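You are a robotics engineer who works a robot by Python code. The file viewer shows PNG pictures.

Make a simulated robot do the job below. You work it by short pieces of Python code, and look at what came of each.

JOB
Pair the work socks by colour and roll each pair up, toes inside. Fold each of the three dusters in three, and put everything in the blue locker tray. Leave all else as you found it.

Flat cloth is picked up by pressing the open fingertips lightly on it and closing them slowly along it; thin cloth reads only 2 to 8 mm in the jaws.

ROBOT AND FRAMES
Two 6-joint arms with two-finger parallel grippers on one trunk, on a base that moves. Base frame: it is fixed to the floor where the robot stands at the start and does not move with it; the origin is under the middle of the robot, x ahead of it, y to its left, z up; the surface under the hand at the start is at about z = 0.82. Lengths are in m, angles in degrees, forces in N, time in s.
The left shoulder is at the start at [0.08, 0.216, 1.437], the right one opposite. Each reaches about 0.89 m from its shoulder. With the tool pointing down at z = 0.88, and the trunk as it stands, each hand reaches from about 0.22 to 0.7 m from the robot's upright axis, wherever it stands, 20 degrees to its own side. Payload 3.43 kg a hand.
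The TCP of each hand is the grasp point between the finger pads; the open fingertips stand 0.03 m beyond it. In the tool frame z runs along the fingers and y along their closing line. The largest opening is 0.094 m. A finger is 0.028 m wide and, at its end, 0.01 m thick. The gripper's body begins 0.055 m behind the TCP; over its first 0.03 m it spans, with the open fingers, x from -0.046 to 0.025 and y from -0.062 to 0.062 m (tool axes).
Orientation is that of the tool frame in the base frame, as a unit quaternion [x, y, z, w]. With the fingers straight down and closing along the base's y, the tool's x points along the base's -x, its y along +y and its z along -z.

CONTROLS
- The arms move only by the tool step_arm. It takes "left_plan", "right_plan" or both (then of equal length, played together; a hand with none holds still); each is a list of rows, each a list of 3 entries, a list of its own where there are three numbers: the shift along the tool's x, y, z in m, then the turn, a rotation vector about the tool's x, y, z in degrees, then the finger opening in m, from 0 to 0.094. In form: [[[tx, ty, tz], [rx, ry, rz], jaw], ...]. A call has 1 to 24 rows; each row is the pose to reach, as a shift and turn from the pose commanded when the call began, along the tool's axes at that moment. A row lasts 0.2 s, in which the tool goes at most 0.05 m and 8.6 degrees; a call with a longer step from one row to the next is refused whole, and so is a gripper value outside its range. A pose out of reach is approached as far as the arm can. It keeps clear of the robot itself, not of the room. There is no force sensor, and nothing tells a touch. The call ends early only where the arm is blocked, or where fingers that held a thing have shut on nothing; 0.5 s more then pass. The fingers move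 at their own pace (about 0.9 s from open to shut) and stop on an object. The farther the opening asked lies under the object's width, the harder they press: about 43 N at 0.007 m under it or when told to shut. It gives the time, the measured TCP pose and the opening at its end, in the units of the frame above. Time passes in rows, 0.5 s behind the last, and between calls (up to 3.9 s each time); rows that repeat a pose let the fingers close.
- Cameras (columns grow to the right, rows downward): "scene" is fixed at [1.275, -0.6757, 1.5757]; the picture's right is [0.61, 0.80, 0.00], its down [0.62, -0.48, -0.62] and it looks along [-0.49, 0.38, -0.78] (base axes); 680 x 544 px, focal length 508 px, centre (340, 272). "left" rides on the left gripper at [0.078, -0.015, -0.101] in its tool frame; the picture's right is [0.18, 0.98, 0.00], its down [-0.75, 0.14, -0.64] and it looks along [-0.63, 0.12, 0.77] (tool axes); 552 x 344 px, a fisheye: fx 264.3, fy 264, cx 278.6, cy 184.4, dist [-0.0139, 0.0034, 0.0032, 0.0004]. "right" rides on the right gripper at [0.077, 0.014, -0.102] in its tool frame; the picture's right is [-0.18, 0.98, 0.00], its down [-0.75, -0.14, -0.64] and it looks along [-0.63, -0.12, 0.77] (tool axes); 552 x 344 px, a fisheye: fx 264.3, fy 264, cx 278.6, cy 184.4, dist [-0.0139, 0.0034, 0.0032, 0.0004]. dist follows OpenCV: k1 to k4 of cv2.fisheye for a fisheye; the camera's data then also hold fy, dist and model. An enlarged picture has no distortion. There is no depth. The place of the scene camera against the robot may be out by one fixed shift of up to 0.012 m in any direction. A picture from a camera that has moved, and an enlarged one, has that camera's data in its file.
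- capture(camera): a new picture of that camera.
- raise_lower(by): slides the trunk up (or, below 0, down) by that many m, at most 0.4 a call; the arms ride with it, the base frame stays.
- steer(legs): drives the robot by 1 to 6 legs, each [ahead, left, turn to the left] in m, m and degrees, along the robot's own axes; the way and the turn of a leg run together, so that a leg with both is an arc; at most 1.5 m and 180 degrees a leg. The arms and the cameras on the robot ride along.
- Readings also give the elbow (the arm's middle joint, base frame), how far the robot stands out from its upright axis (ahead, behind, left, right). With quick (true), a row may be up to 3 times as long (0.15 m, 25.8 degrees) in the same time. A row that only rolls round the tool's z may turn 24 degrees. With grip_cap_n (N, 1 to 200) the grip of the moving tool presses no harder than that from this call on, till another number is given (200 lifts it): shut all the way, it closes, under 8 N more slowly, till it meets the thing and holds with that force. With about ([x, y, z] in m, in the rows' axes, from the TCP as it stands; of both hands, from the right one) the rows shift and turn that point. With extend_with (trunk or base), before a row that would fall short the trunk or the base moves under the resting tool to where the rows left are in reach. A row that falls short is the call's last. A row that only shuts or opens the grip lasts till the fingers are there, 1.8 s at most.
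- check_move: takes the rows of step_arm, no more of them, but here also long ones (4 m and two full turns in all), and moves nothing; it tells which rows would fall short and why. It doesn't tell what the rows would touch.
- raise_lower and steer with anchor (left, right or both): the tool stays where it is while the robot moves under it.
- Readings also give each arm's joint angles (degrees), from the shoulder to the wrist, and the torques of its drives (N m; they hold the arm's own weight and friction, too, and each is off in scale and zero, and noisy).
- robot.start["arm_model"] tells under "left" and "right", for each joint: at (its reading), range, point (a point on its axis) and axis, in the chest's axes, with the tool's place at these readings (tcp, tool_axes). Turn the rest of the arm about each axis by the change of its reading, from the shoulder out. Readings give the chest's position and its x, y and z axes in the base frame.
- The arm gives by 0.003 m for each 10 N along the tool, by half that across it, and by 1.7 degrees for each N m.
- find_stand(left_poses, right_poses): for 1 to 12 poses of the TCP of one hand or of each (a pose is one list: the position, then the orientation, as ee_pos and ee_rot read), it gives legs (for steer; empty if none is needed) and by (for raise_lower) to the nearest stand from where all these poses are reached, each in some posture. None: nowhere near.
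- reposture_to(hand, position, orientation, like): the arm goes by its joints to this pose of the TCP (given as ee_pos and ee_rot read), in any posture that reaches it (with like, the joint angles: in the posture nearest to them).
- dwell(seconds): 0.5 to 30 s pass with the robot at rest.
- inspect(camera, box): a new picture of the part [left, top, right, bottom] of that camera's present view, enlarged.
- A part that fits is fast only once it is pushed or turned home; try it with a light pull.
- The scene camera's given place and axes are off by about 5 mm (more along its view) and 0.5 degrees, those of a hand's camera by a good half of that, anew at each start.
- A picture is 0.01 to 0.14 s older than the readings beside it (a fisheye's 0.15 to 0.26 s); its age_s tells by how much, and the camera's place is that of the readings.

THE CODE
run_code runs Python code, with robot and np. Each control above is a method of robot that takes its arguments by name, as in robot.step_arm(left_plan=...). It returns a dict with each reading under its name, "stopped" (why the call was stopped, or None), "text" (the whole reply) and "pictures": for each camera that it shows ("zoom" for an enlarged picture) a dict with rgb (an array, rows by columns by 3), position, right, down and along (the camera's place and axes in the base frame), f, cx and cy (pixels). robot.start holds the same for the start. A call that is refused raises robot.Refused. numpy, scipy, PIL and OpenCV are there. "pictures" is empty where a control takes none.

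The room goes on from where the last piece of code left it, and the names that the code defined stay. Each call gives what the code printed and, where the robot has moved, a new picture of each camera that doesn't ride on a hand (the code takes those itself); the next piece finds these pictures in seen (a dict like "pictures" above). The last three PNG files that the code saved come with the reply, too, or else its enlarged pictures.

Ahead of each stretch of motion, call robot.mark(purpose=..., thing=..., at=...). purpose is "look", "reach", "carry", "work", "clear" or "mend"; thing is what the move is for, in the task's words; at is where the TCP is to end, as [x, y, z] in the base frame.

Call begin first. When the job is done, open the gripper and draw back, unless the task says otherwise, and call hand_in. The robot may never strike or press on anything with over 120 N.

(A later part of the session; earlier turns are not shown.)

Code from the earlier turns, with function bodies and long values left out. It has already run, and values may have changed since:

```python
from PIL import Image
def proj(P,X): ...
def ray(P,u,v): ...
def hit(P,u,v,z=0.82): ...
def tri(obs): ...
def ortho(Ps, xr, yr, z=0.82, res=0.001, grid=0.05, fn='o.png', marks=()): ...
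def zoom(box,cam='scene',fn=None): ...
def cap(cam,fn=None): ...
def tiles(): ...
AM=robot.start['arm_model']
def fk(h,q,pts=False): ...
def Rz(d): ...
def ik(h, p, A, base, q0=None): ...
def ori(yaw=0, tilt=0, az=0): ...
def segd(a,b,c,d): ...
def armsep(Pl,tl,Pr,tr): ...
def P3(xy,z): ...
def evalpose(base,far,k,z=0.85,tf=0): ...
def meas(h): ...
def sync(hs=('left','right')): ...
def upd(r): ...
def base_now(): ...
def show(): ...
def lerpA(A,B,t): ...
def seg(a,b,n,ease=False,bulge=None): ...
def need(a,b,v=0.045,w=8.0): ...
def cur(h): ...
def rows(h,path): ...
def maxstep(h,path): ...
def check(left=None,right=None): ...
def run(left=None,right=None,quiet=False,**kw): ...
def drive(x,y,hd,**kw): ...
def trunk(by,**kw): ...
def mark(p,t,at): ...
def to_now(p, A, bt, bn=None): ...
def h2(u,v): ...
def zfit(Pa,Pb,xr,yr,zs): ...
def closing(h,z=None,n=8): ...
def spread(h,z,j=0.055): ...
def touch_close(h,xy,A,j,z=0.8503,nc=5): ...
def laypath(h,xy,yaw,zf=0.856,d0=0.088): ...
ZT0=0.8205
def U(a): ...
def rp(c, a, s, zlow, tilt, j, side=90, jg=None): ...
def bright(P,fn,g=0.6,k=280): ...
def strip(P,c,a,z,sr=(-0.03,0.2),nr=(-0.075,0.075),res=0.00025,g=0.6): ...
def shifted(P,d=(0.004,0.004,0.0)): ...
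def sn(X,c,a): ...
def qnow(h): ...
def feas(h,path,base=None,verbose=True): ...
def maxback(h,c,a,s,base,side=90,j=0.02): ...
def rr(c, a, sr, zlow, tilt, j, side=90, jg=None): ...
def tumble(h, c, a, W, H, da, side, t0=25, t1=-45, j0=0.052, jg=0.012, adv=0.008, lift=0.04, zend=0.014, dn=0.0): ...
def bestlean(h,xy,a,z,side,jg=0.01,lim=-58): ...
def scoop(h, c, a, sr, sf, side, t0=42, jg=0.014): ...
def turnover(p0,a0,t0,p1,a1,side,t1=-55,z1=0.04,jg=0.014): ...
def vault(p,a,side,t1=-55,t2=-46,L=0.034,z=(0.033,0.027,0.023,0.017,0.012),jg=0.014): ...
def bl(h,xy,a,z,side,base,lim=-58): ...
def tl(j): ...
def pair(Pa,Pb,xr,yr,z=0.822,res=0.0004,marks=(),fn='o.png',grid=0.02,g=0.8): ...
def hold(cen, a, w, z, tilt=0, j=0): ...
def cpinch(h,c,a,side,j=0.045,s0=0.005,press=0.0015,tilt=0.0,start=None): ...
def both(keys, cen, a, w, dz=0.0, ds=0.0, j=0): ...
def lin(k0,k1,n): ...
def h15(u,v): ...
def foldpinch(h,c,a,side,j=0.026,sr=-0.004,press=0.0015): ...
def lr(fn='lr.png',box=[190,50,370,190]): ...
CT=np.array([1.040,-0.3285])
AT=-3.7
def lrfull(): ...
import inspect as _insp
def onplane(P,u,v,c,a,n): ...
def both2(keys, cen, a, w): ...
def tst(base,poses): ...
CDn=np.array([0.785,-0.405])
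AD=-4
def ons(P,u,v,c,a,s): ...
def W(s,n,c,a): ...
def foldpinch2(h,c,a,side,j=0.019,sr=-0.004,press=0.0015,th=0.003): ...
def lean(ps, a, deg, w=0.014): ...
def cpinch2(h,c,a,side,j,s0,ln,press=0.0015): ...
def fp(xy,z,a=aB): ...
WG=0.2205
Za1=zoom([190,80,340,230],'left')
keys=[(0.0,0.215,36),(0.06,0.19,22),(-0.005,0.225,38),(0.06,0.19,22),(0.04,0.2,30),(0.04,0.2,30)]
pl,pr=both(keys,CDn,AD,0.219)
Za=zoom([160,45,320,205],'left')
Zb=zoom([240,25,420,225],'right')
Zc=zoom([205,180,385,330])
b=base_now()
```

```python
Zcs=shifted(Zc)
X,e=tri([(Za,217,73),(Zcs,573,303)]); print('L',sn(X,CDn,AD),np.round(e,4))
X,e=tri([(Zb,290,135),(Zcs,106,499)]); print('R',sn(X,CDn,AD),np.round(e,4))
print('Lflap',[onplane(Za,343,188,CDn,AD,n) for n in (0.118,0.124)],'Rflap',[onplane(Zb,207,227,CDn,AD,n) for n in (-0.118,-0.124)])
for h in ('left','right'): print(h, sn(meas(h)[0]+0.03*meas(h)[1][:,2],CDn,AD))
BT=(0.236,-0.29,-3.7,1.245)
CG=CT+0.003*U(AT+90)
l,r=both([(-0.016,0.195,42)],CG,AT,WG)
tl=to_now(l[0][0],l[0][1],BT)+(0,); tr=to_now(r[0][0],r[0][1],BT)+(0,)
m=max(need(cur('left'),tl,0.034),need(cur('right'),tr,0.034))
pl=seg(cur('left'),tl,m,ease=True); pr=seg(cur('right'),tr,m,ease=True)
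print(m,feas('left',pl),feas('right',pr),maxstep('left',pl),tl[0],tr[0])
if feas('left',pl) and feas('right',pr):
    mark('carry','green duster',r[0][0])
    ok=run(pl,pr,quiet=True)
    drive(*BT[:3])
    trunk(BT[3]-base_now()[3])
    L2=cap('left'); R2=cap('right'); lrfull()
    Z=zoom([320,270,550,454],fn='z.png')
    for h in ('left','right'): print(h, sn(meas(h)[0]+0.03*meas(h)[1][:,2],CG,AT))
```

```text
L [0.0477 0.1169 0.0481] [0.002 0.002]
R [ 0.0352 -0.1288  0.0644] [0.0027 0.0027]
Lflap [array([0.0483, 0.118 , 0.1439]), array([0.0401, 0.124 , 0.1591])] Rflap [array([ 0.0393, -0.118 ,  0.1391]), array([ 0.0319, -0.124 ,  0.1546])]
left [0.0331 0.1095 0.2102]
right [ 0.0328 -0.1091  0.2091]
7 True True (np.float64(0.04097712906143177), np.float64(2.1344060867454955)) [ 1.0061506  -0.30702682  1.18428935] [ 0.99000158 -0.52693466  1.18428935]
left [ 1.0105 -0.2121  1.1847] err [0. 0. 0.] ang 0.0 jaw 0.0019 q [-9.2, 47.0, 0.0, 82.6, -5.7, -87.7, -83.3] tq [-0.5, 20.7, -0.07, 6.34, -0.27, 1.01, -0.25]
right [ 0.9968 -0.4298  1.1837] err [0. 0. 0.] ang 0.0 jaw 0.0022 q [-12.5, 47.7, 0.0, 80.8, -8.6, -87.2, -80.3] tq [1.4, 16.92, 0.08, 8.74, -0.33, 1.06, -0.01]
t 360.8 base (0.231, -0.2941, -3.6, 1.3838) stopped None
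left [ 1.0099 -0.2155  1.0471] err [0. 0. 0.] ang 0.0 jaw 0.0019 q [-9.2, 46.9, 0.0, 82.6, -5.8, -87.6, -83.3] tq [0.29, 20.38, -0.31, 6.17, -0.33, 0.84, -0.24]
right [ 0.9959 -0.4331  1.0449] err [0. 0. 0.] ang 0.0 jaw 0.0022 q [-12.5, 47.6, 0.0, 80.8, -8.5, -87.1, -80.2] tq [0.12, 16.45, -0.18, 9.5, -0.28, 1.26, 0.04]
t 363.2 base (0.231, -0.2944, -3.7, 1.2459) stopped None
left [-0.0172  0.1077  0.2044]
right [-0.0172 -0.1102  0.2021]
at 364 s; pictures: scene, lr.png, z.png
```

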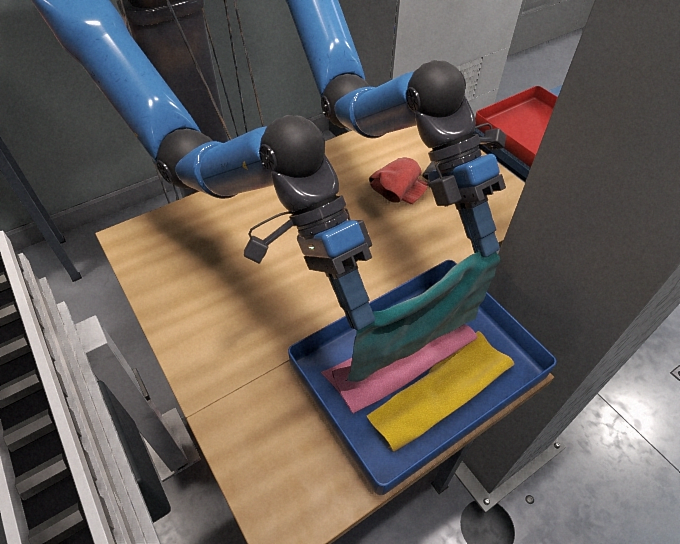

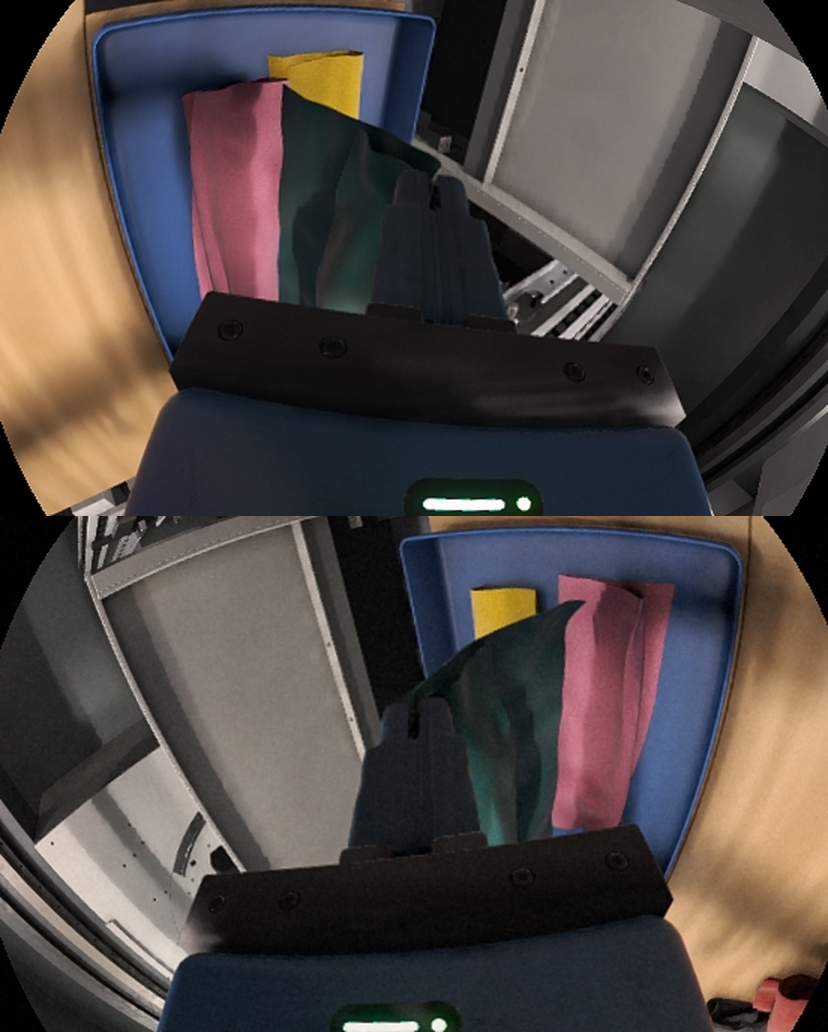

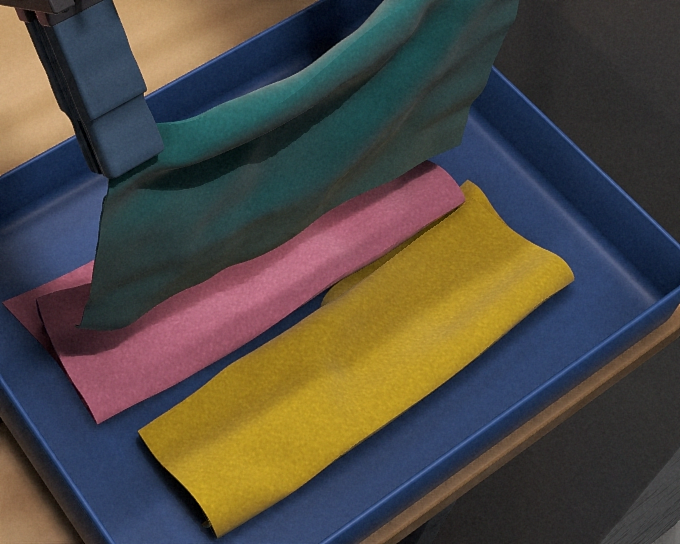

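```python
keys=[(-0.01,0.18,43),(0.001,0.166,44),(0.017,0.154,45),(0.033,0.141,46),(0.048,0.128,47),(0.062,0.115,48),(0.076,0.102,50),(0.087,0.091,51)]
pl,pr=both(keys,CG,AT,WG)
print(feas('left',pl),feas('right',pr),maxstep('left',pl))
if feas('left',pl) and feas('right',pr):
    mark('work','green duster',pr[-1][0])
    ok=run(pl,pr)
    L2=cap('left'); R2=cap('right'); bright(L2,'a.png',0.55); bright(R2,'b.png',0.55)
    Z=zoom([320,290,550,474]); bright(Z,'z.png',0.75,280)
```

```text
True True (np.float64(0.020481632122974387), np.float64(1.9999999999999964))
left [ 1.1115 -0.2181  0.9379] err [ 0.6  1.5 -1.4] ang 0.3 jaw 0.0019 q [-7.9, 54.8, 0.0, 41.9, -8.3, -46.4, -79.6] tq [0.59, 23.74, -0.02, 7.26, -0.22, 1.04, -0.27]
right [ 1.0976 -0.4381  0.939 ] err [ 1.   1.5 -0.3] ang 0.1 jaw 0.0022 q [-11.1, 56.6, 0.0, 38.5, -12.4, -45.3, -74.1] tq [-0.11, 18.9, -0.04, 10.8, -0.33, 1.23, 0.02]
t 366.9 base (0.231, -0.2944, -3.7, 1.2459) stopped None
at 367 s; pictures: scene, a.png, b.png, z.png
```

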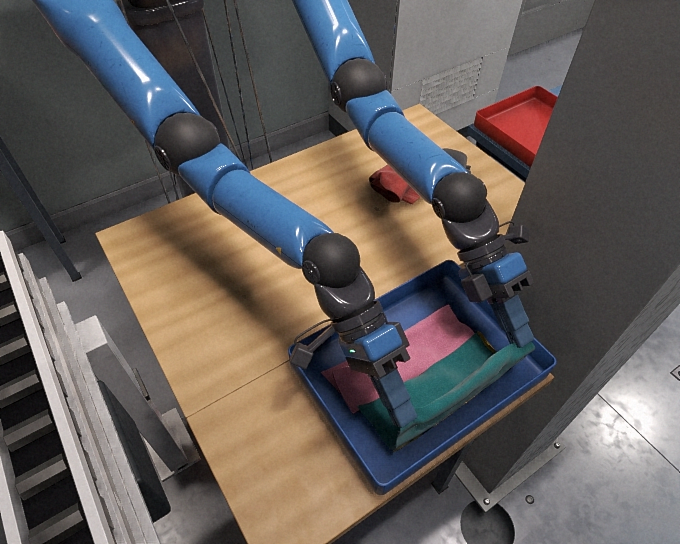

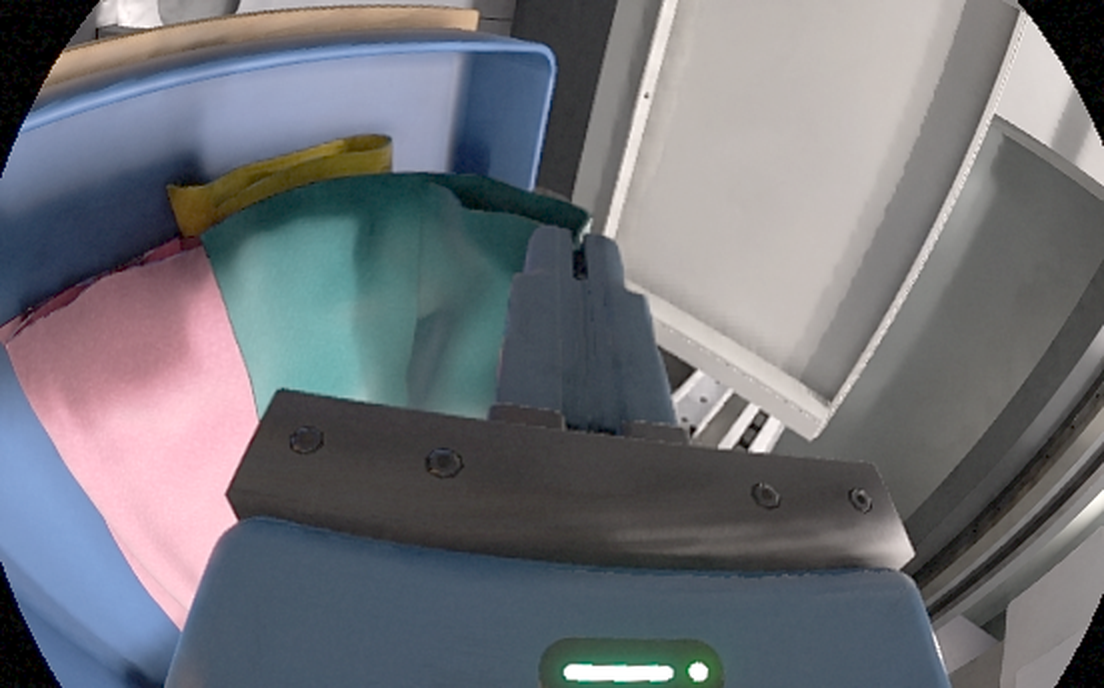

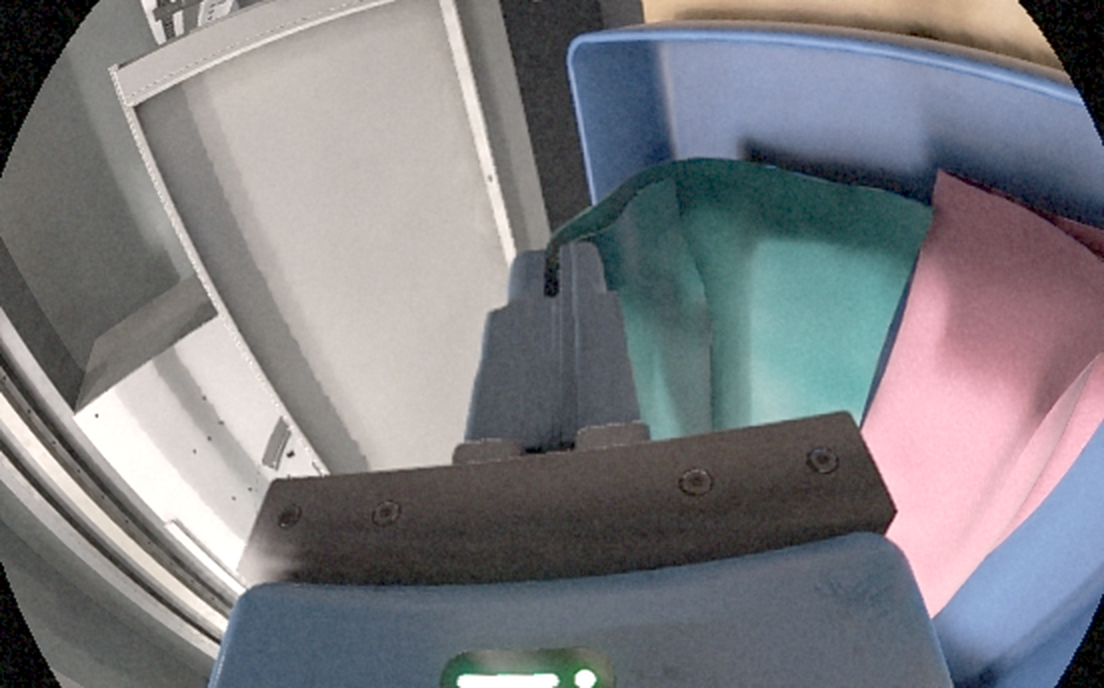

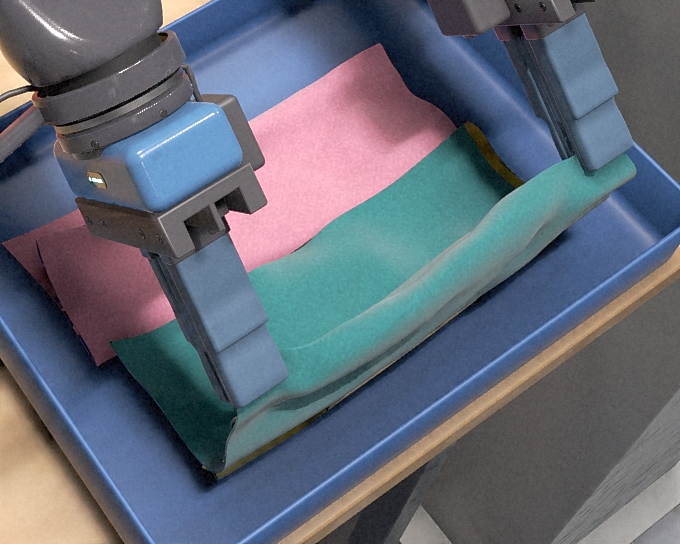

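```python
Zs=shifted(Z)
for nm,obs in (('L',[(L2,*h2(202,236)),(Zs,462,125)]),('R',[(R2,*h2(933,206)),(Zs,110,343)])):
    X,e=tri(obs); print(nm,sn(X,CG,AT),np.round(e,4))
for uv in [(420,160),(370,198),(310,243),(255,270),(170,322)]: print('S edge',sn(hit(Zs,*uv,ZT0+0.014),CG,AT))
for uv in [(235,330),(255,400)]: print('L edge',sn(hit(L2,*h2(*uv),ZT0+0.014),CG,AT))
for uv in [(905,290),(875,390)]: print('R edge',sn(hit(R2,*h2(*uv),ZT0+0.014),CG,AT))
for uv in [(270,195),(350,176)]: print('L side',sn(hit(L2,*h2(*uv),ZT0+0.014),CG,AT))
for uv in [(840,183),(750,162)]: print('R side',sn(hit(R2,*h2(*uv),ZT0+0.014),CG,AT))
print('Lflap',[onplane(L2,*h2(425,179),CG,AT,n) for n in (0.118,0.123)],'Rflap',[onplane(R2,*h2(676,175),CG,AT,n) for n in (-0.118,-0.124)])
```

```text
L [0.0117 0.1157 0.0151] [0.0021 0.0021]
R [ 0.0083 -0.1296  0.022 ] [0.0015 0.0015]
S edge [0.0134 0.0796 0.014 ]
S edge [0.0162 0.04   0.014 ]
S edge [ 0.0192 -0.0055  0.014 ]
S edge [ 0.0152 -0.0404  0.014 ]
S edge [ 0.0139 -0.0961  0.014 ]
L edge [0.0191 0.0773 0.014 ]
L edge [0.0201 0.0424 0.014 ]
R edge [ 0.0142 -0.093   0.014 ]
R edge [ 0.0162 -0.0468  0.014 ]
L side [0.0392 0.1224 0.014 ]
L side [0.0707 0.1213 0.014 ]
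R side [ 0.0425 -0.1228  0.014 ]
R side [ 0.0786 -0.122   0.014 ]
Lflap [array([0.0964, 0.118 , 0.0255]), array([0.0879, 0.123 , 0.0358])] Rflap [array([ 0.0995, -0.118 ,  0.0319]), array([ 0.0887, -0.124 ,  0.0442])]
at 367 s; pictures: none, as the robot has not moved
```

```python
keys=[(0.088,0.08,51,0,0,0),(0.08,0.07,50,0,0,-0.001),(0.066,0.06,48,0,0,-0.002),(0.05,0.048,47,0,0,-0.003),(0.036,0.036,46,0,0,-0.004),(0.026,0.024,45,0,0,-0.004)]
pl,pr=both2(keys,CG,AT,WG)
print(feas('left',pl),feas('right',pr),maxstep('left',pl))
if feas('left',pl) and feas('right',pr):
    mark('work','green duster',pr[-1][0])
    ok=run(pl,pr)
    Za=zoom([200,70,370,200],'left'); bright(Za,'a.png',0.5,310)
    Zb=zoom([190,70,360,200],'right'); bright(Zb,'b.png',0.5,310)
    Z=zoom([320,290,550,474]); bright(Z,'z.png',0.75,280)
```

```text
True True (np.float64(0.01959229271137863), np.float64(1.9999999999999964))
left [ 1.0526 -0.2182  0.8732] err [ 0.8  1.6 -0.6] ang 0.0 jaw 0.0019 q [-8.8, 43.0, 0.0, 55.9, -7.5, -54.5, -79.5] tq [0.67, 21.3, -0.3, 6.15, -0.18, 0.88, -0.28]
right [ 1.038  -0.4383  0.8739] err [0.4 1.5 0.1] ang 0.2 jaw 0.0022 q [-11.6, 43.7, 0.0, 54.6, -10.3, -54.1, -75.6] tq [0.12, 17.03, -0.13, 9.74, -0.37, 1.14, 0.06]
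t 368.8 base (0.231, -0.2944, -3.7, 1.2459) stopped None
at 369 s; pictures: scene, a.png, b.png, z.png
```

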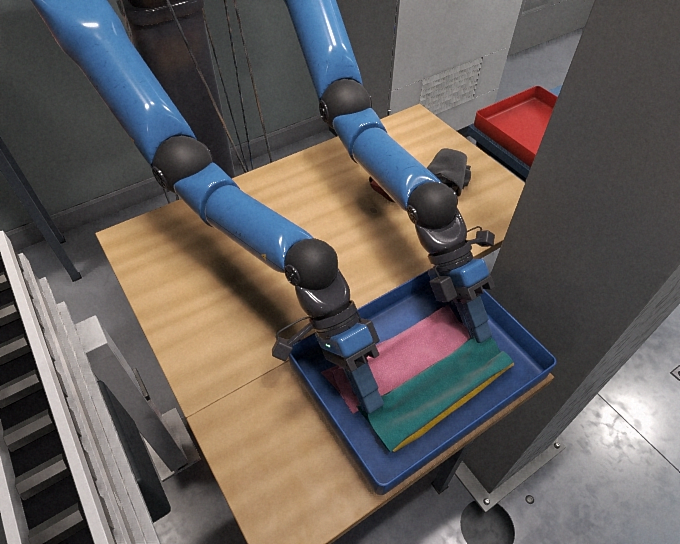

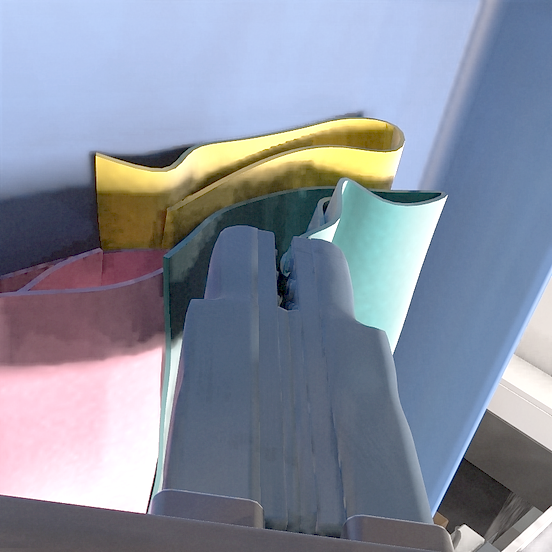

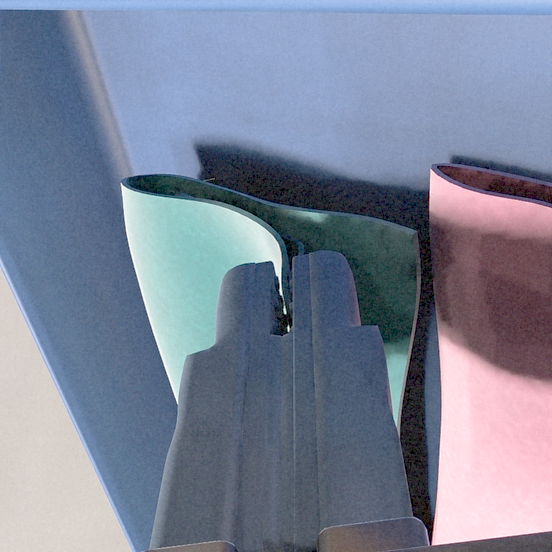

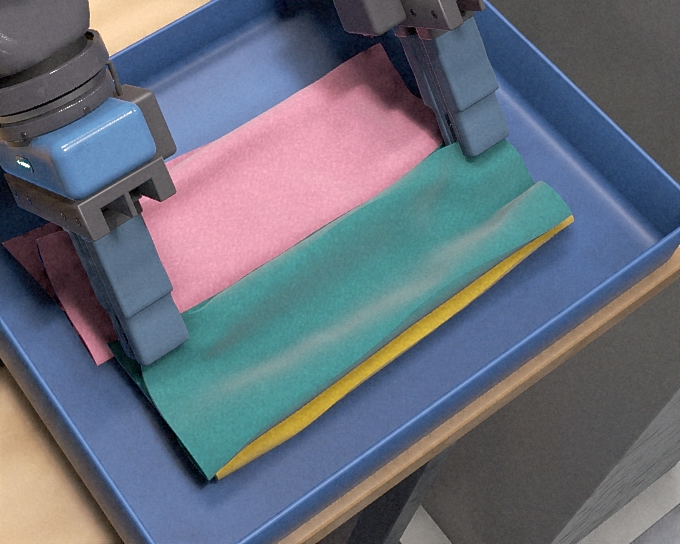

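```python
Za2=zoom([270,85,350,155],'left'); bright(Za2,'a.png',0.5,310)
Zb2=zoom([215,80,305,150],'right'); bright(Zb2,'b.png',0.4,330)
Zs=shifted(Z)
Image.fromarray(strip(Zs,CG,AT,ZT0+0.022,(-0.1,0.13),(-0.17,0.17),res=0.0004,g=0.7)).save('c.png')
for nm,obs in (('Lapex',[(Za,446,194),(Zs,571,213)]),('Lwave',[(Za,345,179),(Zs,540,181)]),('Rapex',[(Zb,122,183),(Zs,211,480)])):
    X,e=tri(obs); print(nm,sn(X,CG,AT),np.round(e,4))
```

```text
Lapex [0.0893 0.1195 0.0291] [0.0025 0.0025]
Lwave [0.0626 0.1242 0.0192] [0.0009 0.0009]
Rapex [ 0.0929 -0.1278  0.0215] [0.0024 0.0024]
at 369 s; pictures: a.png, b.png, c.png
```

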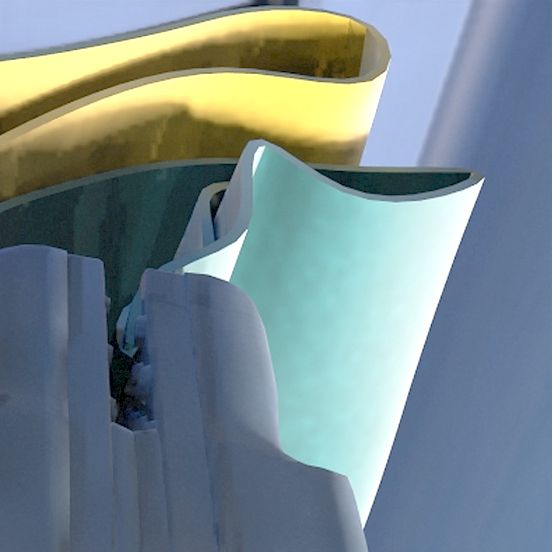

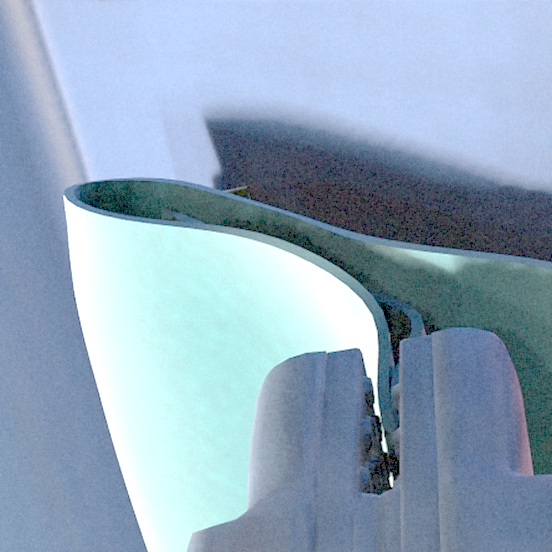

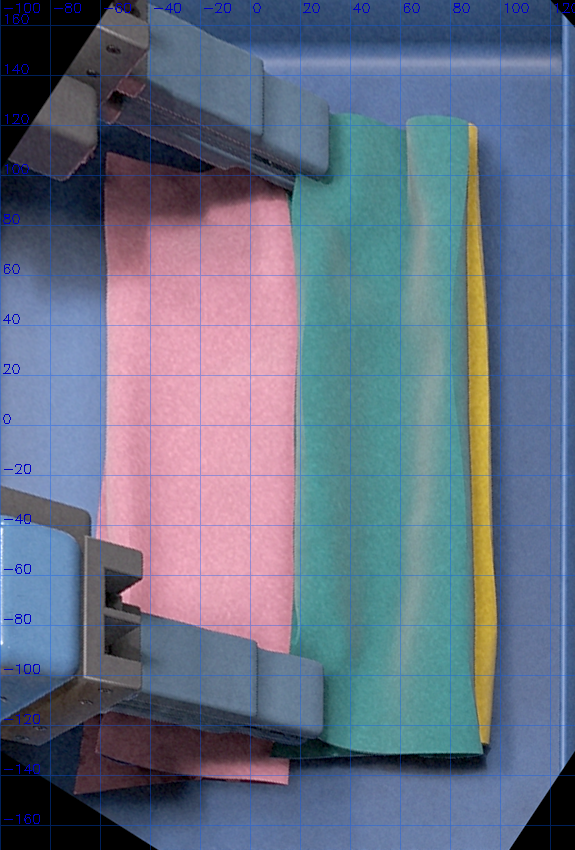

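```python
keys=[(0.02,0.023,46,0,-0.006,-0.004),(0.019,0.022,46,0.015,-0.006,-0.004),(0.009,0.025,46,0.017,-0.006,-0.004),(-0.003,0.032,46,0.017,-0.005,-0.004),(-0.016,0.048,45,0.018,-0.003,-0.004),(-0.03,0.078,43,0.02,0,-0.002),(-0.045,0.105,41,0.024,0,0)]
pl,pr=both2(keys,CG,AT,WG)
print(feas('left',pl),feas('right',pr),maxstep('left',pl))
if feas('left',pl) and feas('right',pr):
    mark('clear','green duster',pr[-1][0])
    ok=run(pl,pr)
    Za=zoom([215,25,335,115],'left'); bright(Za,'a.png',0.55,300)
    Zb=zoom([215,45,335,135],'right'); bright(Zb,'b.png',0.5,300)
    Z=zoom([310,290,540,474]); bright(Z,'z.png',0.8,280)
```

```text
True True (np.float64(0.03314809347457458), np.float64(2.0000000000000107))
left [ 0.9823 -0.2092  0.9616] err [-0.5  2.1 -1. ] ang 0.2 jaw 0.0239 q [-9.3, 36.6, 0.0, 85.9, -5.9, -81.8, -82.3] tq [0.14, 18.75, -0.44, 6.07, -0.26, 0.94, -0.19]
right [ 0.9685 -0.4294  0.9629] err [-0.   2.   0.3] ang 0.2 jaw 0.0242 q [-13.3, 37.8, 0.0, 84.0, -8.9, -81.6, -78.6] tq [-0.13, 15.28, -0.02, 9.08, -0.38, 0.86, -0.02]
t 370.6 base (0.2309, -0.2944, -3.7, 1.2458) stopped None
at 371 s; pictures: scene, a.png, b.png, z.png
```

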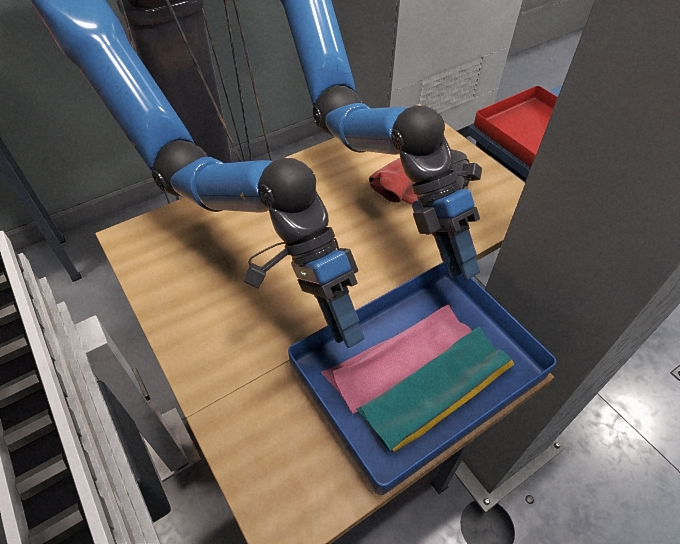

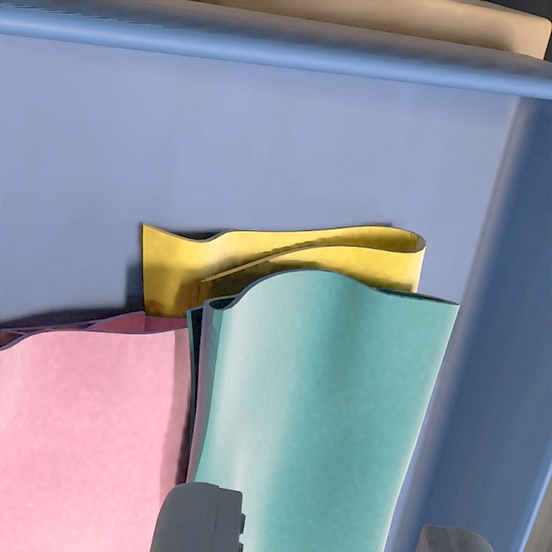

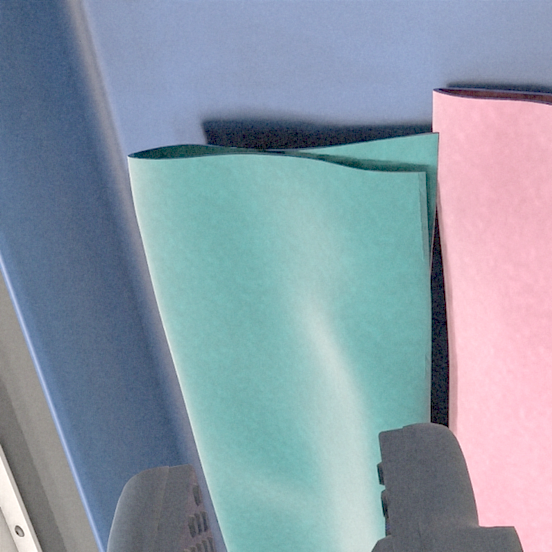

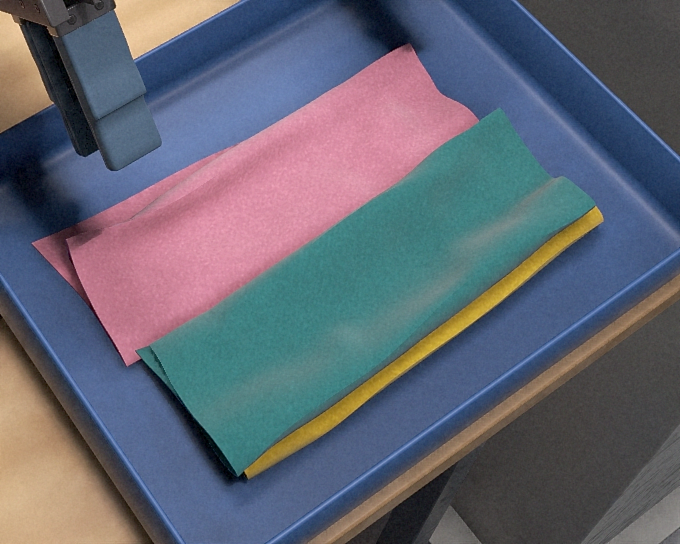

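```python
Image.fromarray(strip(shifted(Z),CG,AT,ZT0+0.02,(-0.14,0.13),(-0.19,0.19),res=0.0005,g=0.8)).save('c.png')
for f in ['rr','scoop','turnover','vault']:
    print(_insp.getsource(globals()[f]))
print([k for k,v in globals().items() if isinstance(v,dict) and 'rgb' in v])
print({h:AM[h]['range'] for h in AM if h in('left','right')})
```

```text
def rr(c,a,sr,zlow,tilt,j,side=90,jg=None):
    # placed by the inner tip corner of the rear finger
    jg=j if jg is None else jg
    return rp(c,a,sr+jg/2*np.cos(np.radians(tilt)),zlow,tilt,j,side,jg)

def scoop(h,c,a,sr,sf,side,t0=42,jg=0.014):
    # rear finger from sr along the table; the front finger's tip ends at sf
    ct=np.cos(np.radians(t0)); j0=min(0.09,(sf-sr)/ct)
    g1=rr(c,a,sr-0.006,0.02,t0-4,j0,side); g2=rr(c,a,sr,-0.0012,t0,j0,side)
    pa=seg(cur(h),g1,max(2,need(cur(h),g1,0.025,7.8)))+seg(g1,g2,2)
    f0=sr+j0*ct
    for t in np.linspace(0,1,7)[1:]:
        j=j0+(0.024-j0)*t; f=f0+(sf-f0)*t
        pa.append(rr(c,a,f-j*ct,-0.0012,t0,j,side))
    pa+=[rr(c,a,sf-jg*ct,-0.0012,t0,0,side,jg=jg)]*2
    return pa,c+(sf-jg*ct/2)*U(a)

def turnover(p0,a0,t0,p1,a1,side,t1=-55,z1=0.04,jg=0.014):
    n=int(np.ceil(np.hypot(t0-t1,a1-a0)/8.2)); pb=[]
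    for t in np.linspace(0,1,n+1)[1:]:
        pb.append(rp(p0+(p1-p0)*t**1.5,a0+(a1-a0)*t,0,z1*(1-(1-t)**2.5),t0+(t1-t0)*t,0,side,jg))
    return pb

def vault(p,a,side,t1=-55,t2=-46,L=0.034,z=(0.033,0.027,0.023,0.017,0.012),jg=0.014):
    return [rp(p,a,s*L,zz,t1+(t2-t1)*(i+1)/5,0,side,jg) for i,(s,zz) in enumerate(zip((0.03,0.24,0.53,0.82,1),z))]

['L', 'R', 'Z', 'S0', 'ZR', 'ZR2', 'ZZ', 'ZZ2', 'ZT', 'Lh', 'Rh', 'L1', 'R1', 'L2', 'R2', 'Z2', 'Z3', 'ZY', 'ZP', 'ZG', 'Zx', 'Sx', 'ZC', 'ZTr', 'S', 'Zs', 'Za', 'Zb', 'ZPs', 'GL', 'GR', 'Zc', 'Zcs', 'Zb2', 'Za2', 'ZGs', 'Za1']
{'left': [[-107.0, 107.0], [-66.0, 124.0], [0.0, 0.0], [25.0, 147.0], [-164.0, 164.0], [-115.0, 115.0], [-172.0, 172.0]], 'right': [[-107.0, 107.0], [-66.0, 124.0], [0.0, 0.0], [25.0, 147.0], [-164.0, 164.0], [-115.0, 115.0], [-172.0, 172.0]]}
at 371 s; pictures: c.png
```

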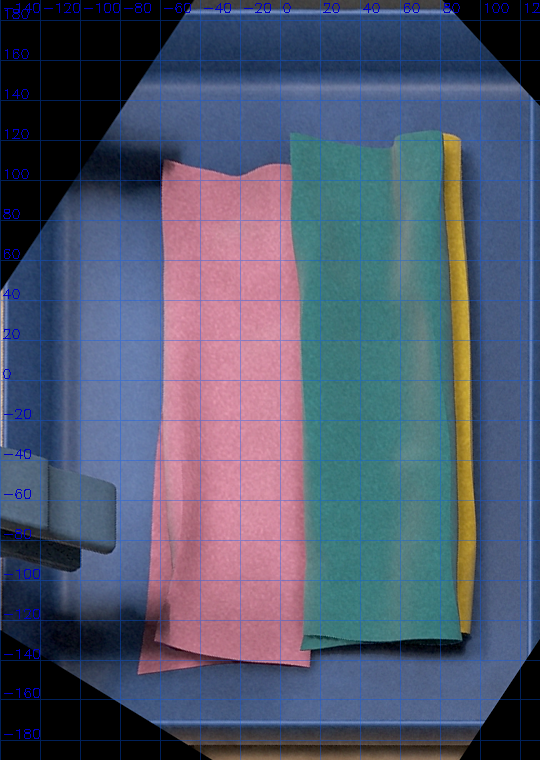

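```python
b=base_now()
cRd=np.array([0.685,-0.07]); cBk=np.array([0.735,0.04])
poses=[('red0','left',rr(cRd,14,-0.052,0.0,42,0.09,-90)),('red1','left',rr(cRd,14,0.03,0.0,42,0.02,-90)),('redUp','left',rr(cRd,14,0.03,0.09,40,0.02,-90)),('hov','left',rr(cRd,14,-0.06,0.07,36,0.09,-90)),
       ('blk0','left',rr(cBk,30,-0.052,0.0,42,0.09,-90)),('blk1','left',rr(cBk,30,0.03,0.0,42,0.02,-90)),
       ('putR','left',rp(W(-0.062,-0.068,CT,AT),AT,0,0.012,28,0.02,-90)),('putR2','left',rp(W(-0.03,-0.068,CT,AT),AT,0,0.045,32,0.02,-90)),('putL','left',rp(W(-0.062,0.062,CT,AT),AT,0,0.012,28,0.02,-90))]
for z in (1.246,1.27,1.29,1.31,1.33):
    print(z,tst(b[:3]+(z,),poses))
    q,e,P=ik('left',poses[0][2][0],poses[0][2][1],b[:3]+(z,),qnow('left')); print('   ',q.round(),P[2].round(3),P[4].round(3))
```

```text
1.246 red0 ok el143 wr-83 | red1 ok el133 wr-79 | redUp ok el143 wr-101 | hov NO0.021 el147 wr-109 | blk0 ok el134 wr-85 | blk1 ok el123 wr-80 | putR ok el50 wr-74 | putR2 ok el45 wr-70 | putL ok el68 wr-80
    [ -5. -21. 143. -15. -83. -71.] [ 0.229 -0.07   0.895] [ 0.514 -0.112  1.032]
1.27 red0 ok el140 wr-77 | red1 ok el130 wr-74 | redUp ok el141 wr-96 | hov NO0.008 el147 wr-102 | blk0 ok el131 wr-80 | blk1 ok el119 wr-75 | putR ok el46 wr-69 | putR2 ok el41 wr-66 | putL ok el65 wr-76
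    [ -5. -23. 140. -15. -77. -70.] [ 0.217 -0.068  0.922] [ 0.514 -0.112  1.032]
1.29 red0 ok el137 wr-73 | red1 ok el127 wr-70 | redUp ok el139 wr-92 | hov ok el146 wr-97 | blk0 ok el128 wr-76 | blk1 ok el117 wr-71 | putR ok el41 wr-66 | putR2 ok el37 wr-62 | putL ok el62 wr-73
    [ -5. -24. 137. -15. -73. -68.] [ 0.21  -0.067  0.945] [ 0.514 -0.112  1.032]
1.31 red0 ok el134 wr-69 | red1 ok el124 wr-67 | redUp ok el136 wr-87 | hov ok el144 wr-92 | blk0 ok el125 wr-72 | blk1 ok el114 wr-68 | putR ok el35 wr-61 | putR2 ok el30 wr-57 | putL ok el58 wr-69
    [ -5. -25. 134. -16. -69. -67.] [ 0.205 -0.067  0.967] [ 0.514 -0.112  1.032]
1.33 red0 ok el130 wr-66 | red1 ok el120 wr-63 | redUp ok el134 wr-83 | hov ok el141 wr-88 | blk0 ok el122 wr-69 | blk1 ok el111 wr-64 | putR ok el27 wr-55 | putR2 NO0.003 el25 wr-52 | putL ok el54 wr-66
    [ -5. -26. 130. -16. -66. -66.] [ 0.201 -0.066  0.988] [ 0.514 -0.112  1.032]
at 371 s; pictures: none, as the robot has not moved
```

```python
hl=rr(cRd,14,-0.045,0.062,37,0.09,-90)
hr=rp(np.array([0.72,-0.56]),-4,0,0.12,36,0.04,90)
mark('reach','red sock roll',hl[0])
trunk(1.30-base_now()[3])
m=max(need(cur('left'),hl,0.036),need(cur('right'),hr,0.036))
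pl=seg(cur('left'),hl,m,ease=True,bulge=(0,0,0.025)); pr=seg(cur('right'),hr,m,ease=True)
print(m,feas('left',pl),feas('right',pr),maxstep('left',pl))
check(pl,pr)
```

```text
left [ 0.9834 -0.2097  1.0153] err [0. 0. 0.] ang 0.0 jaw 0.0239 q [-9.3, 36.8, 0.0, 85.7, -5.9, -81.9, -82.3] tq [0.55, 19.22, 0.11, 6.57, -0.16, 0.75, -0.18]
right [ 0.9694 -0.4294  1.0162] err [0. 0. 0.] ang 0.0 jaw 0.0242 q [-13.3, 37.9, 0.0, 83.9, -8.9, -81.7, -78.6] tq [0.27, 15.51, -0.06, 9.75, -0.27, 0.82, -0.03]
t 371.8 base (0.231, -0.2944, -3.7, 1.2991) stopped None
10 True True (np.float64(0.04486880973888293), np.float64(2.245819276605878))
left 10 max step [0.045 2.246]
right 10 max step [0.037 0.614]
every row is in reach
at 372 s; pictures: scene
```

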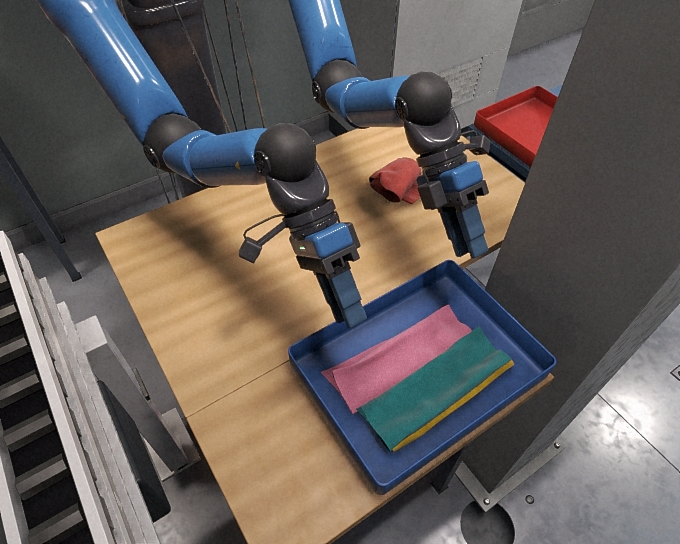

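```python
ok=run(pl,pr)
L2=cap('left'); bright(L2,'a.png',0.6)
Z=zoom([350,120,490,232]); bright(Z,'z.png',0.7,280)
```

```text
left [ 0.6583 -0.0759  0.941 ] err [-0.4  0.7  1.4] ang 0.4 jaw 0.0899 q [-3.0, -15.7, 0.0, 143.2, -12.4, -92.0, -73.9] tq [-0.07, 3.45, 0.18, 5.85, -0.26, 0.71, -0.23]
right [ 0.7006 -0.5584  0.983 ] err [-1.8  0.4  0.6] ang 0.4 jaw 0.0394 q [4.0, 0.5, 0.0, 137.4, 2.0, -101.6, -92.4] tq [0.34, 5.99, 0.33, 7.97, -0.15, 0.87, -0.03]
t 374.8 base (0.231, -0.2944, -3.7, 1.2992) stopped None
at 375 s; pictures: scene, a.png, z.png
```

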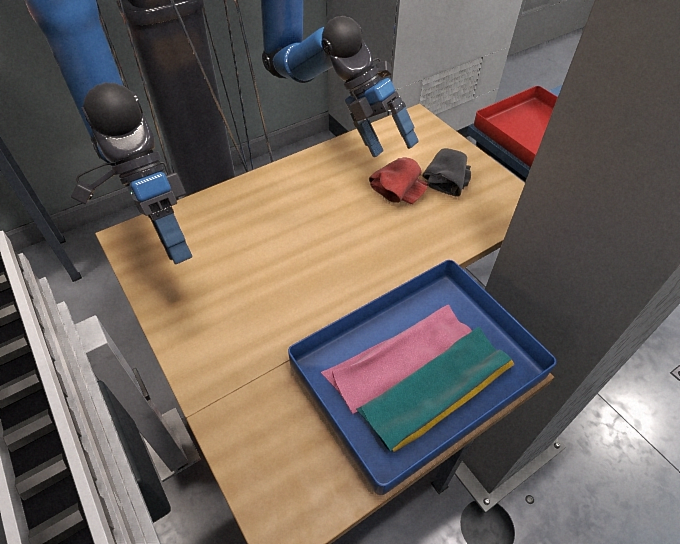

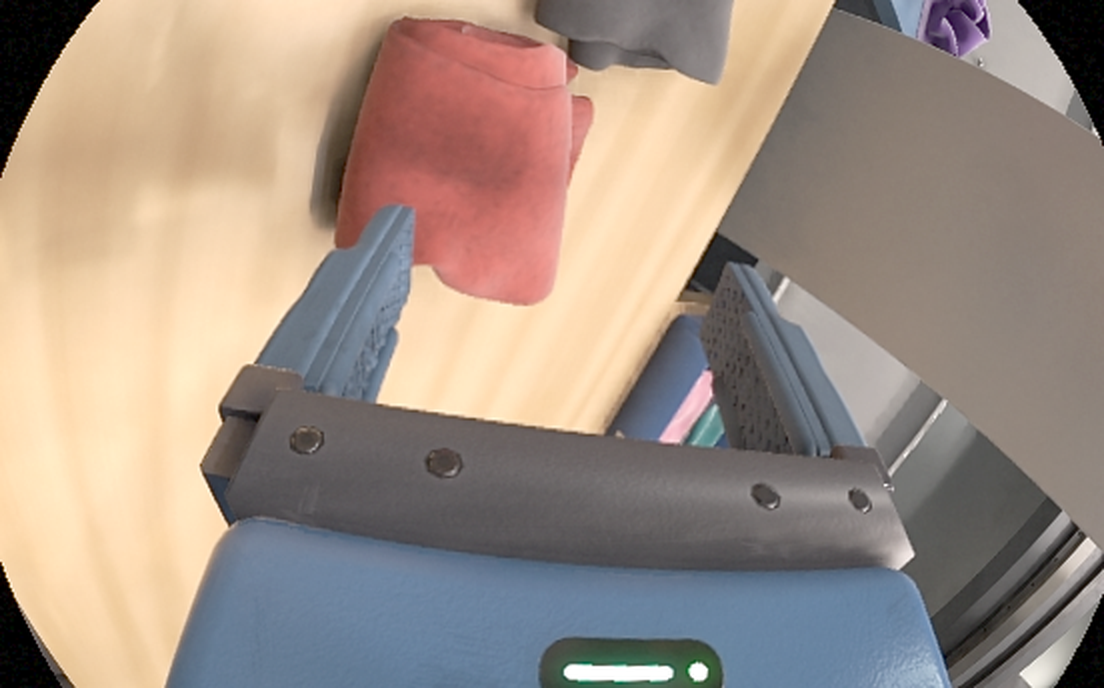

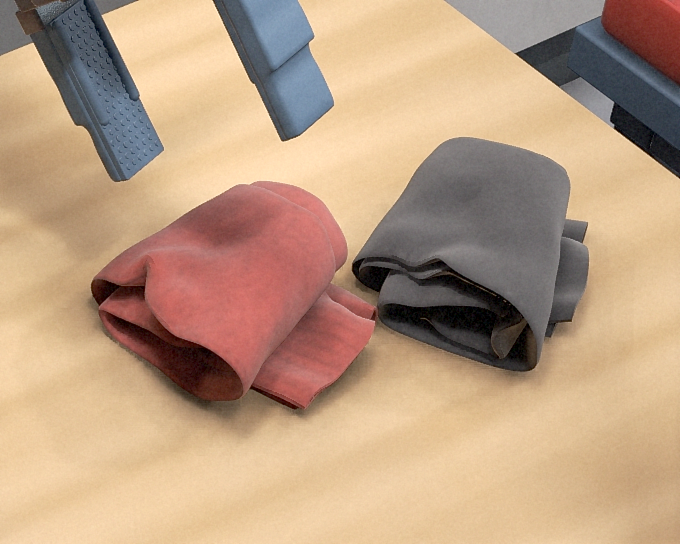

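```python
Zs=shifted(Z)
a=strip(L2,cRd,14,ZT0+0.02,(-0.08,0.10),(-0.09,0.09),res=0.0003,g=0.7)
b_=strip(Zs,cRd,14,ZT0+0.002,(-0.08,0.10),(-0.09,0.09),res=0.0003,g=0.7)
Image.fromarray(np.hstack([a,b_])).save('a.png')
for uv in [(305,409),(340,375),(376,320),(376,308),(252,388)]: print('tail',sn(hit(Zs,*uv,ZT0+0.003),cRd,14))
for uv in [(592,100),(583,140),(578,72)]: print('tailL',sn(hit(L2,*h2(*uv),ZT0+0.003),cRd,14))
print('blk',[sn(hit(L2,*h2(*uv),ZT0+0.015),cRd,14) for uv in [(536,20),(572,65),(650,60),(715,82)]])
```

```text
tail [ 0.0645 -0.0242  0.003 ]
tail [0.0647 0.0033 0.003 ]
tail [0.0577 0.0434 0.003 ]
tail [0.0534 0.0502 0.003 ]
tail [ 0.0391 -0.0278  0.003 ]
tailL [0.075  0.0338 0.003 ]
tailL [0.0749 0.0127 0.003 ]
tailL [0.0627 0.0472 0.003 ]
blk [array([0.0258, 0.0696, 0.015 ]), array([0.0483, 0.052 , 0.015 ]), array([0.0946, 0.0597, 0.015 ]), array([0.1505, 0.055 , 0.015 ])]
at 375 s; pictures: a.png
```

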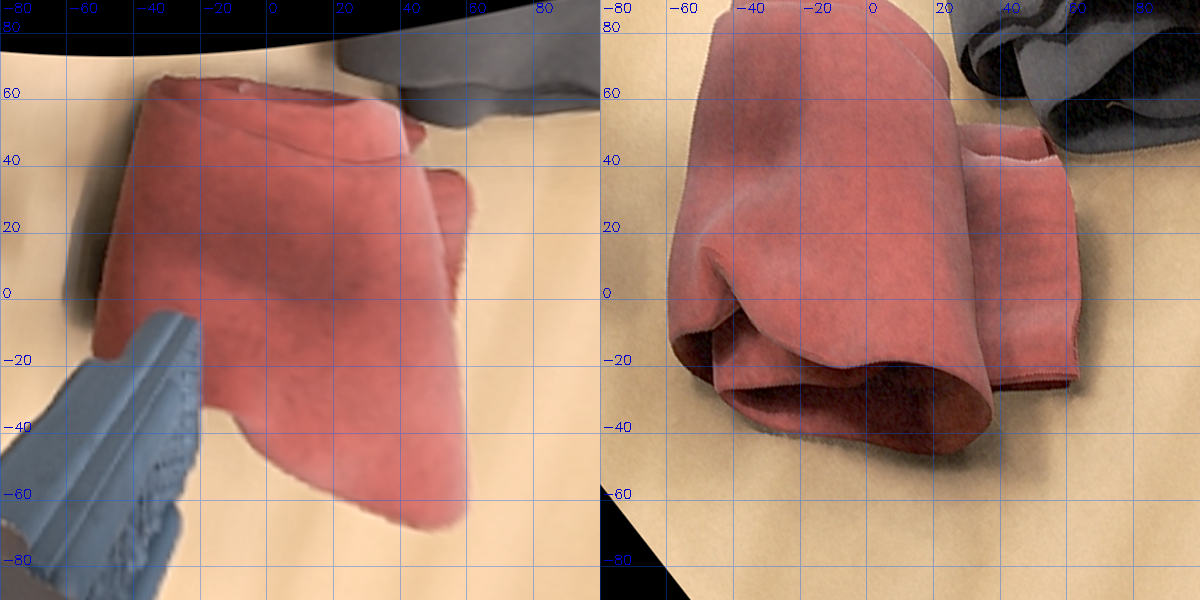

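```python
cS=cRd+0.006*U(104)
pa,pS=scoop('left',cS,14,-0.06,0.042,-90,t0=42,jg=0.018)
print(len(pa),feas('left',pa),maxstep('left',pa))
check(pa)
if feas('left',pa):
    mark('reach','red sock roll',pa[-1][0])
    ok=run(pa)
    L2=cap('left'); bright(L2,'a.png',0.6)
    Z=zoom([350,120,490,232]); bright(Z,'z.png',0.7,280)
```

```text
12 True (np.float64(0.02367659991987529), np.float64(2.0000000000000013))
left 12 max step [0.024 2.   ]
every row is in reach
left [ 0.6987 -0.0597  0.8579] err [0.4 0.8 3.6] ang 0.3 jaw 0.0112 q [0.8, -17.7, 0.0, 126.4, -12.2, -68.1, -73.0] tq [0.42, 0.24, 0.19, 4.12, -0.09, -0.08, -0.21]
right [ 0.7005 -0.5586  0.9828] err [-1.9  0.2  0.4] ang 0.3 jaw 0.0394 q [4.0, 0.5, 0.0, 137.4, 2.0, -101.6, -92.4] tq [0.02, 6.4, 0.25, 8.06, -0.16, 0.88, 0.0]
t 378.7 base (0.231, -0.2944, -3.7, 1.2992) stopped None
at 379 s; pictures: scene, a.png, z.png
```

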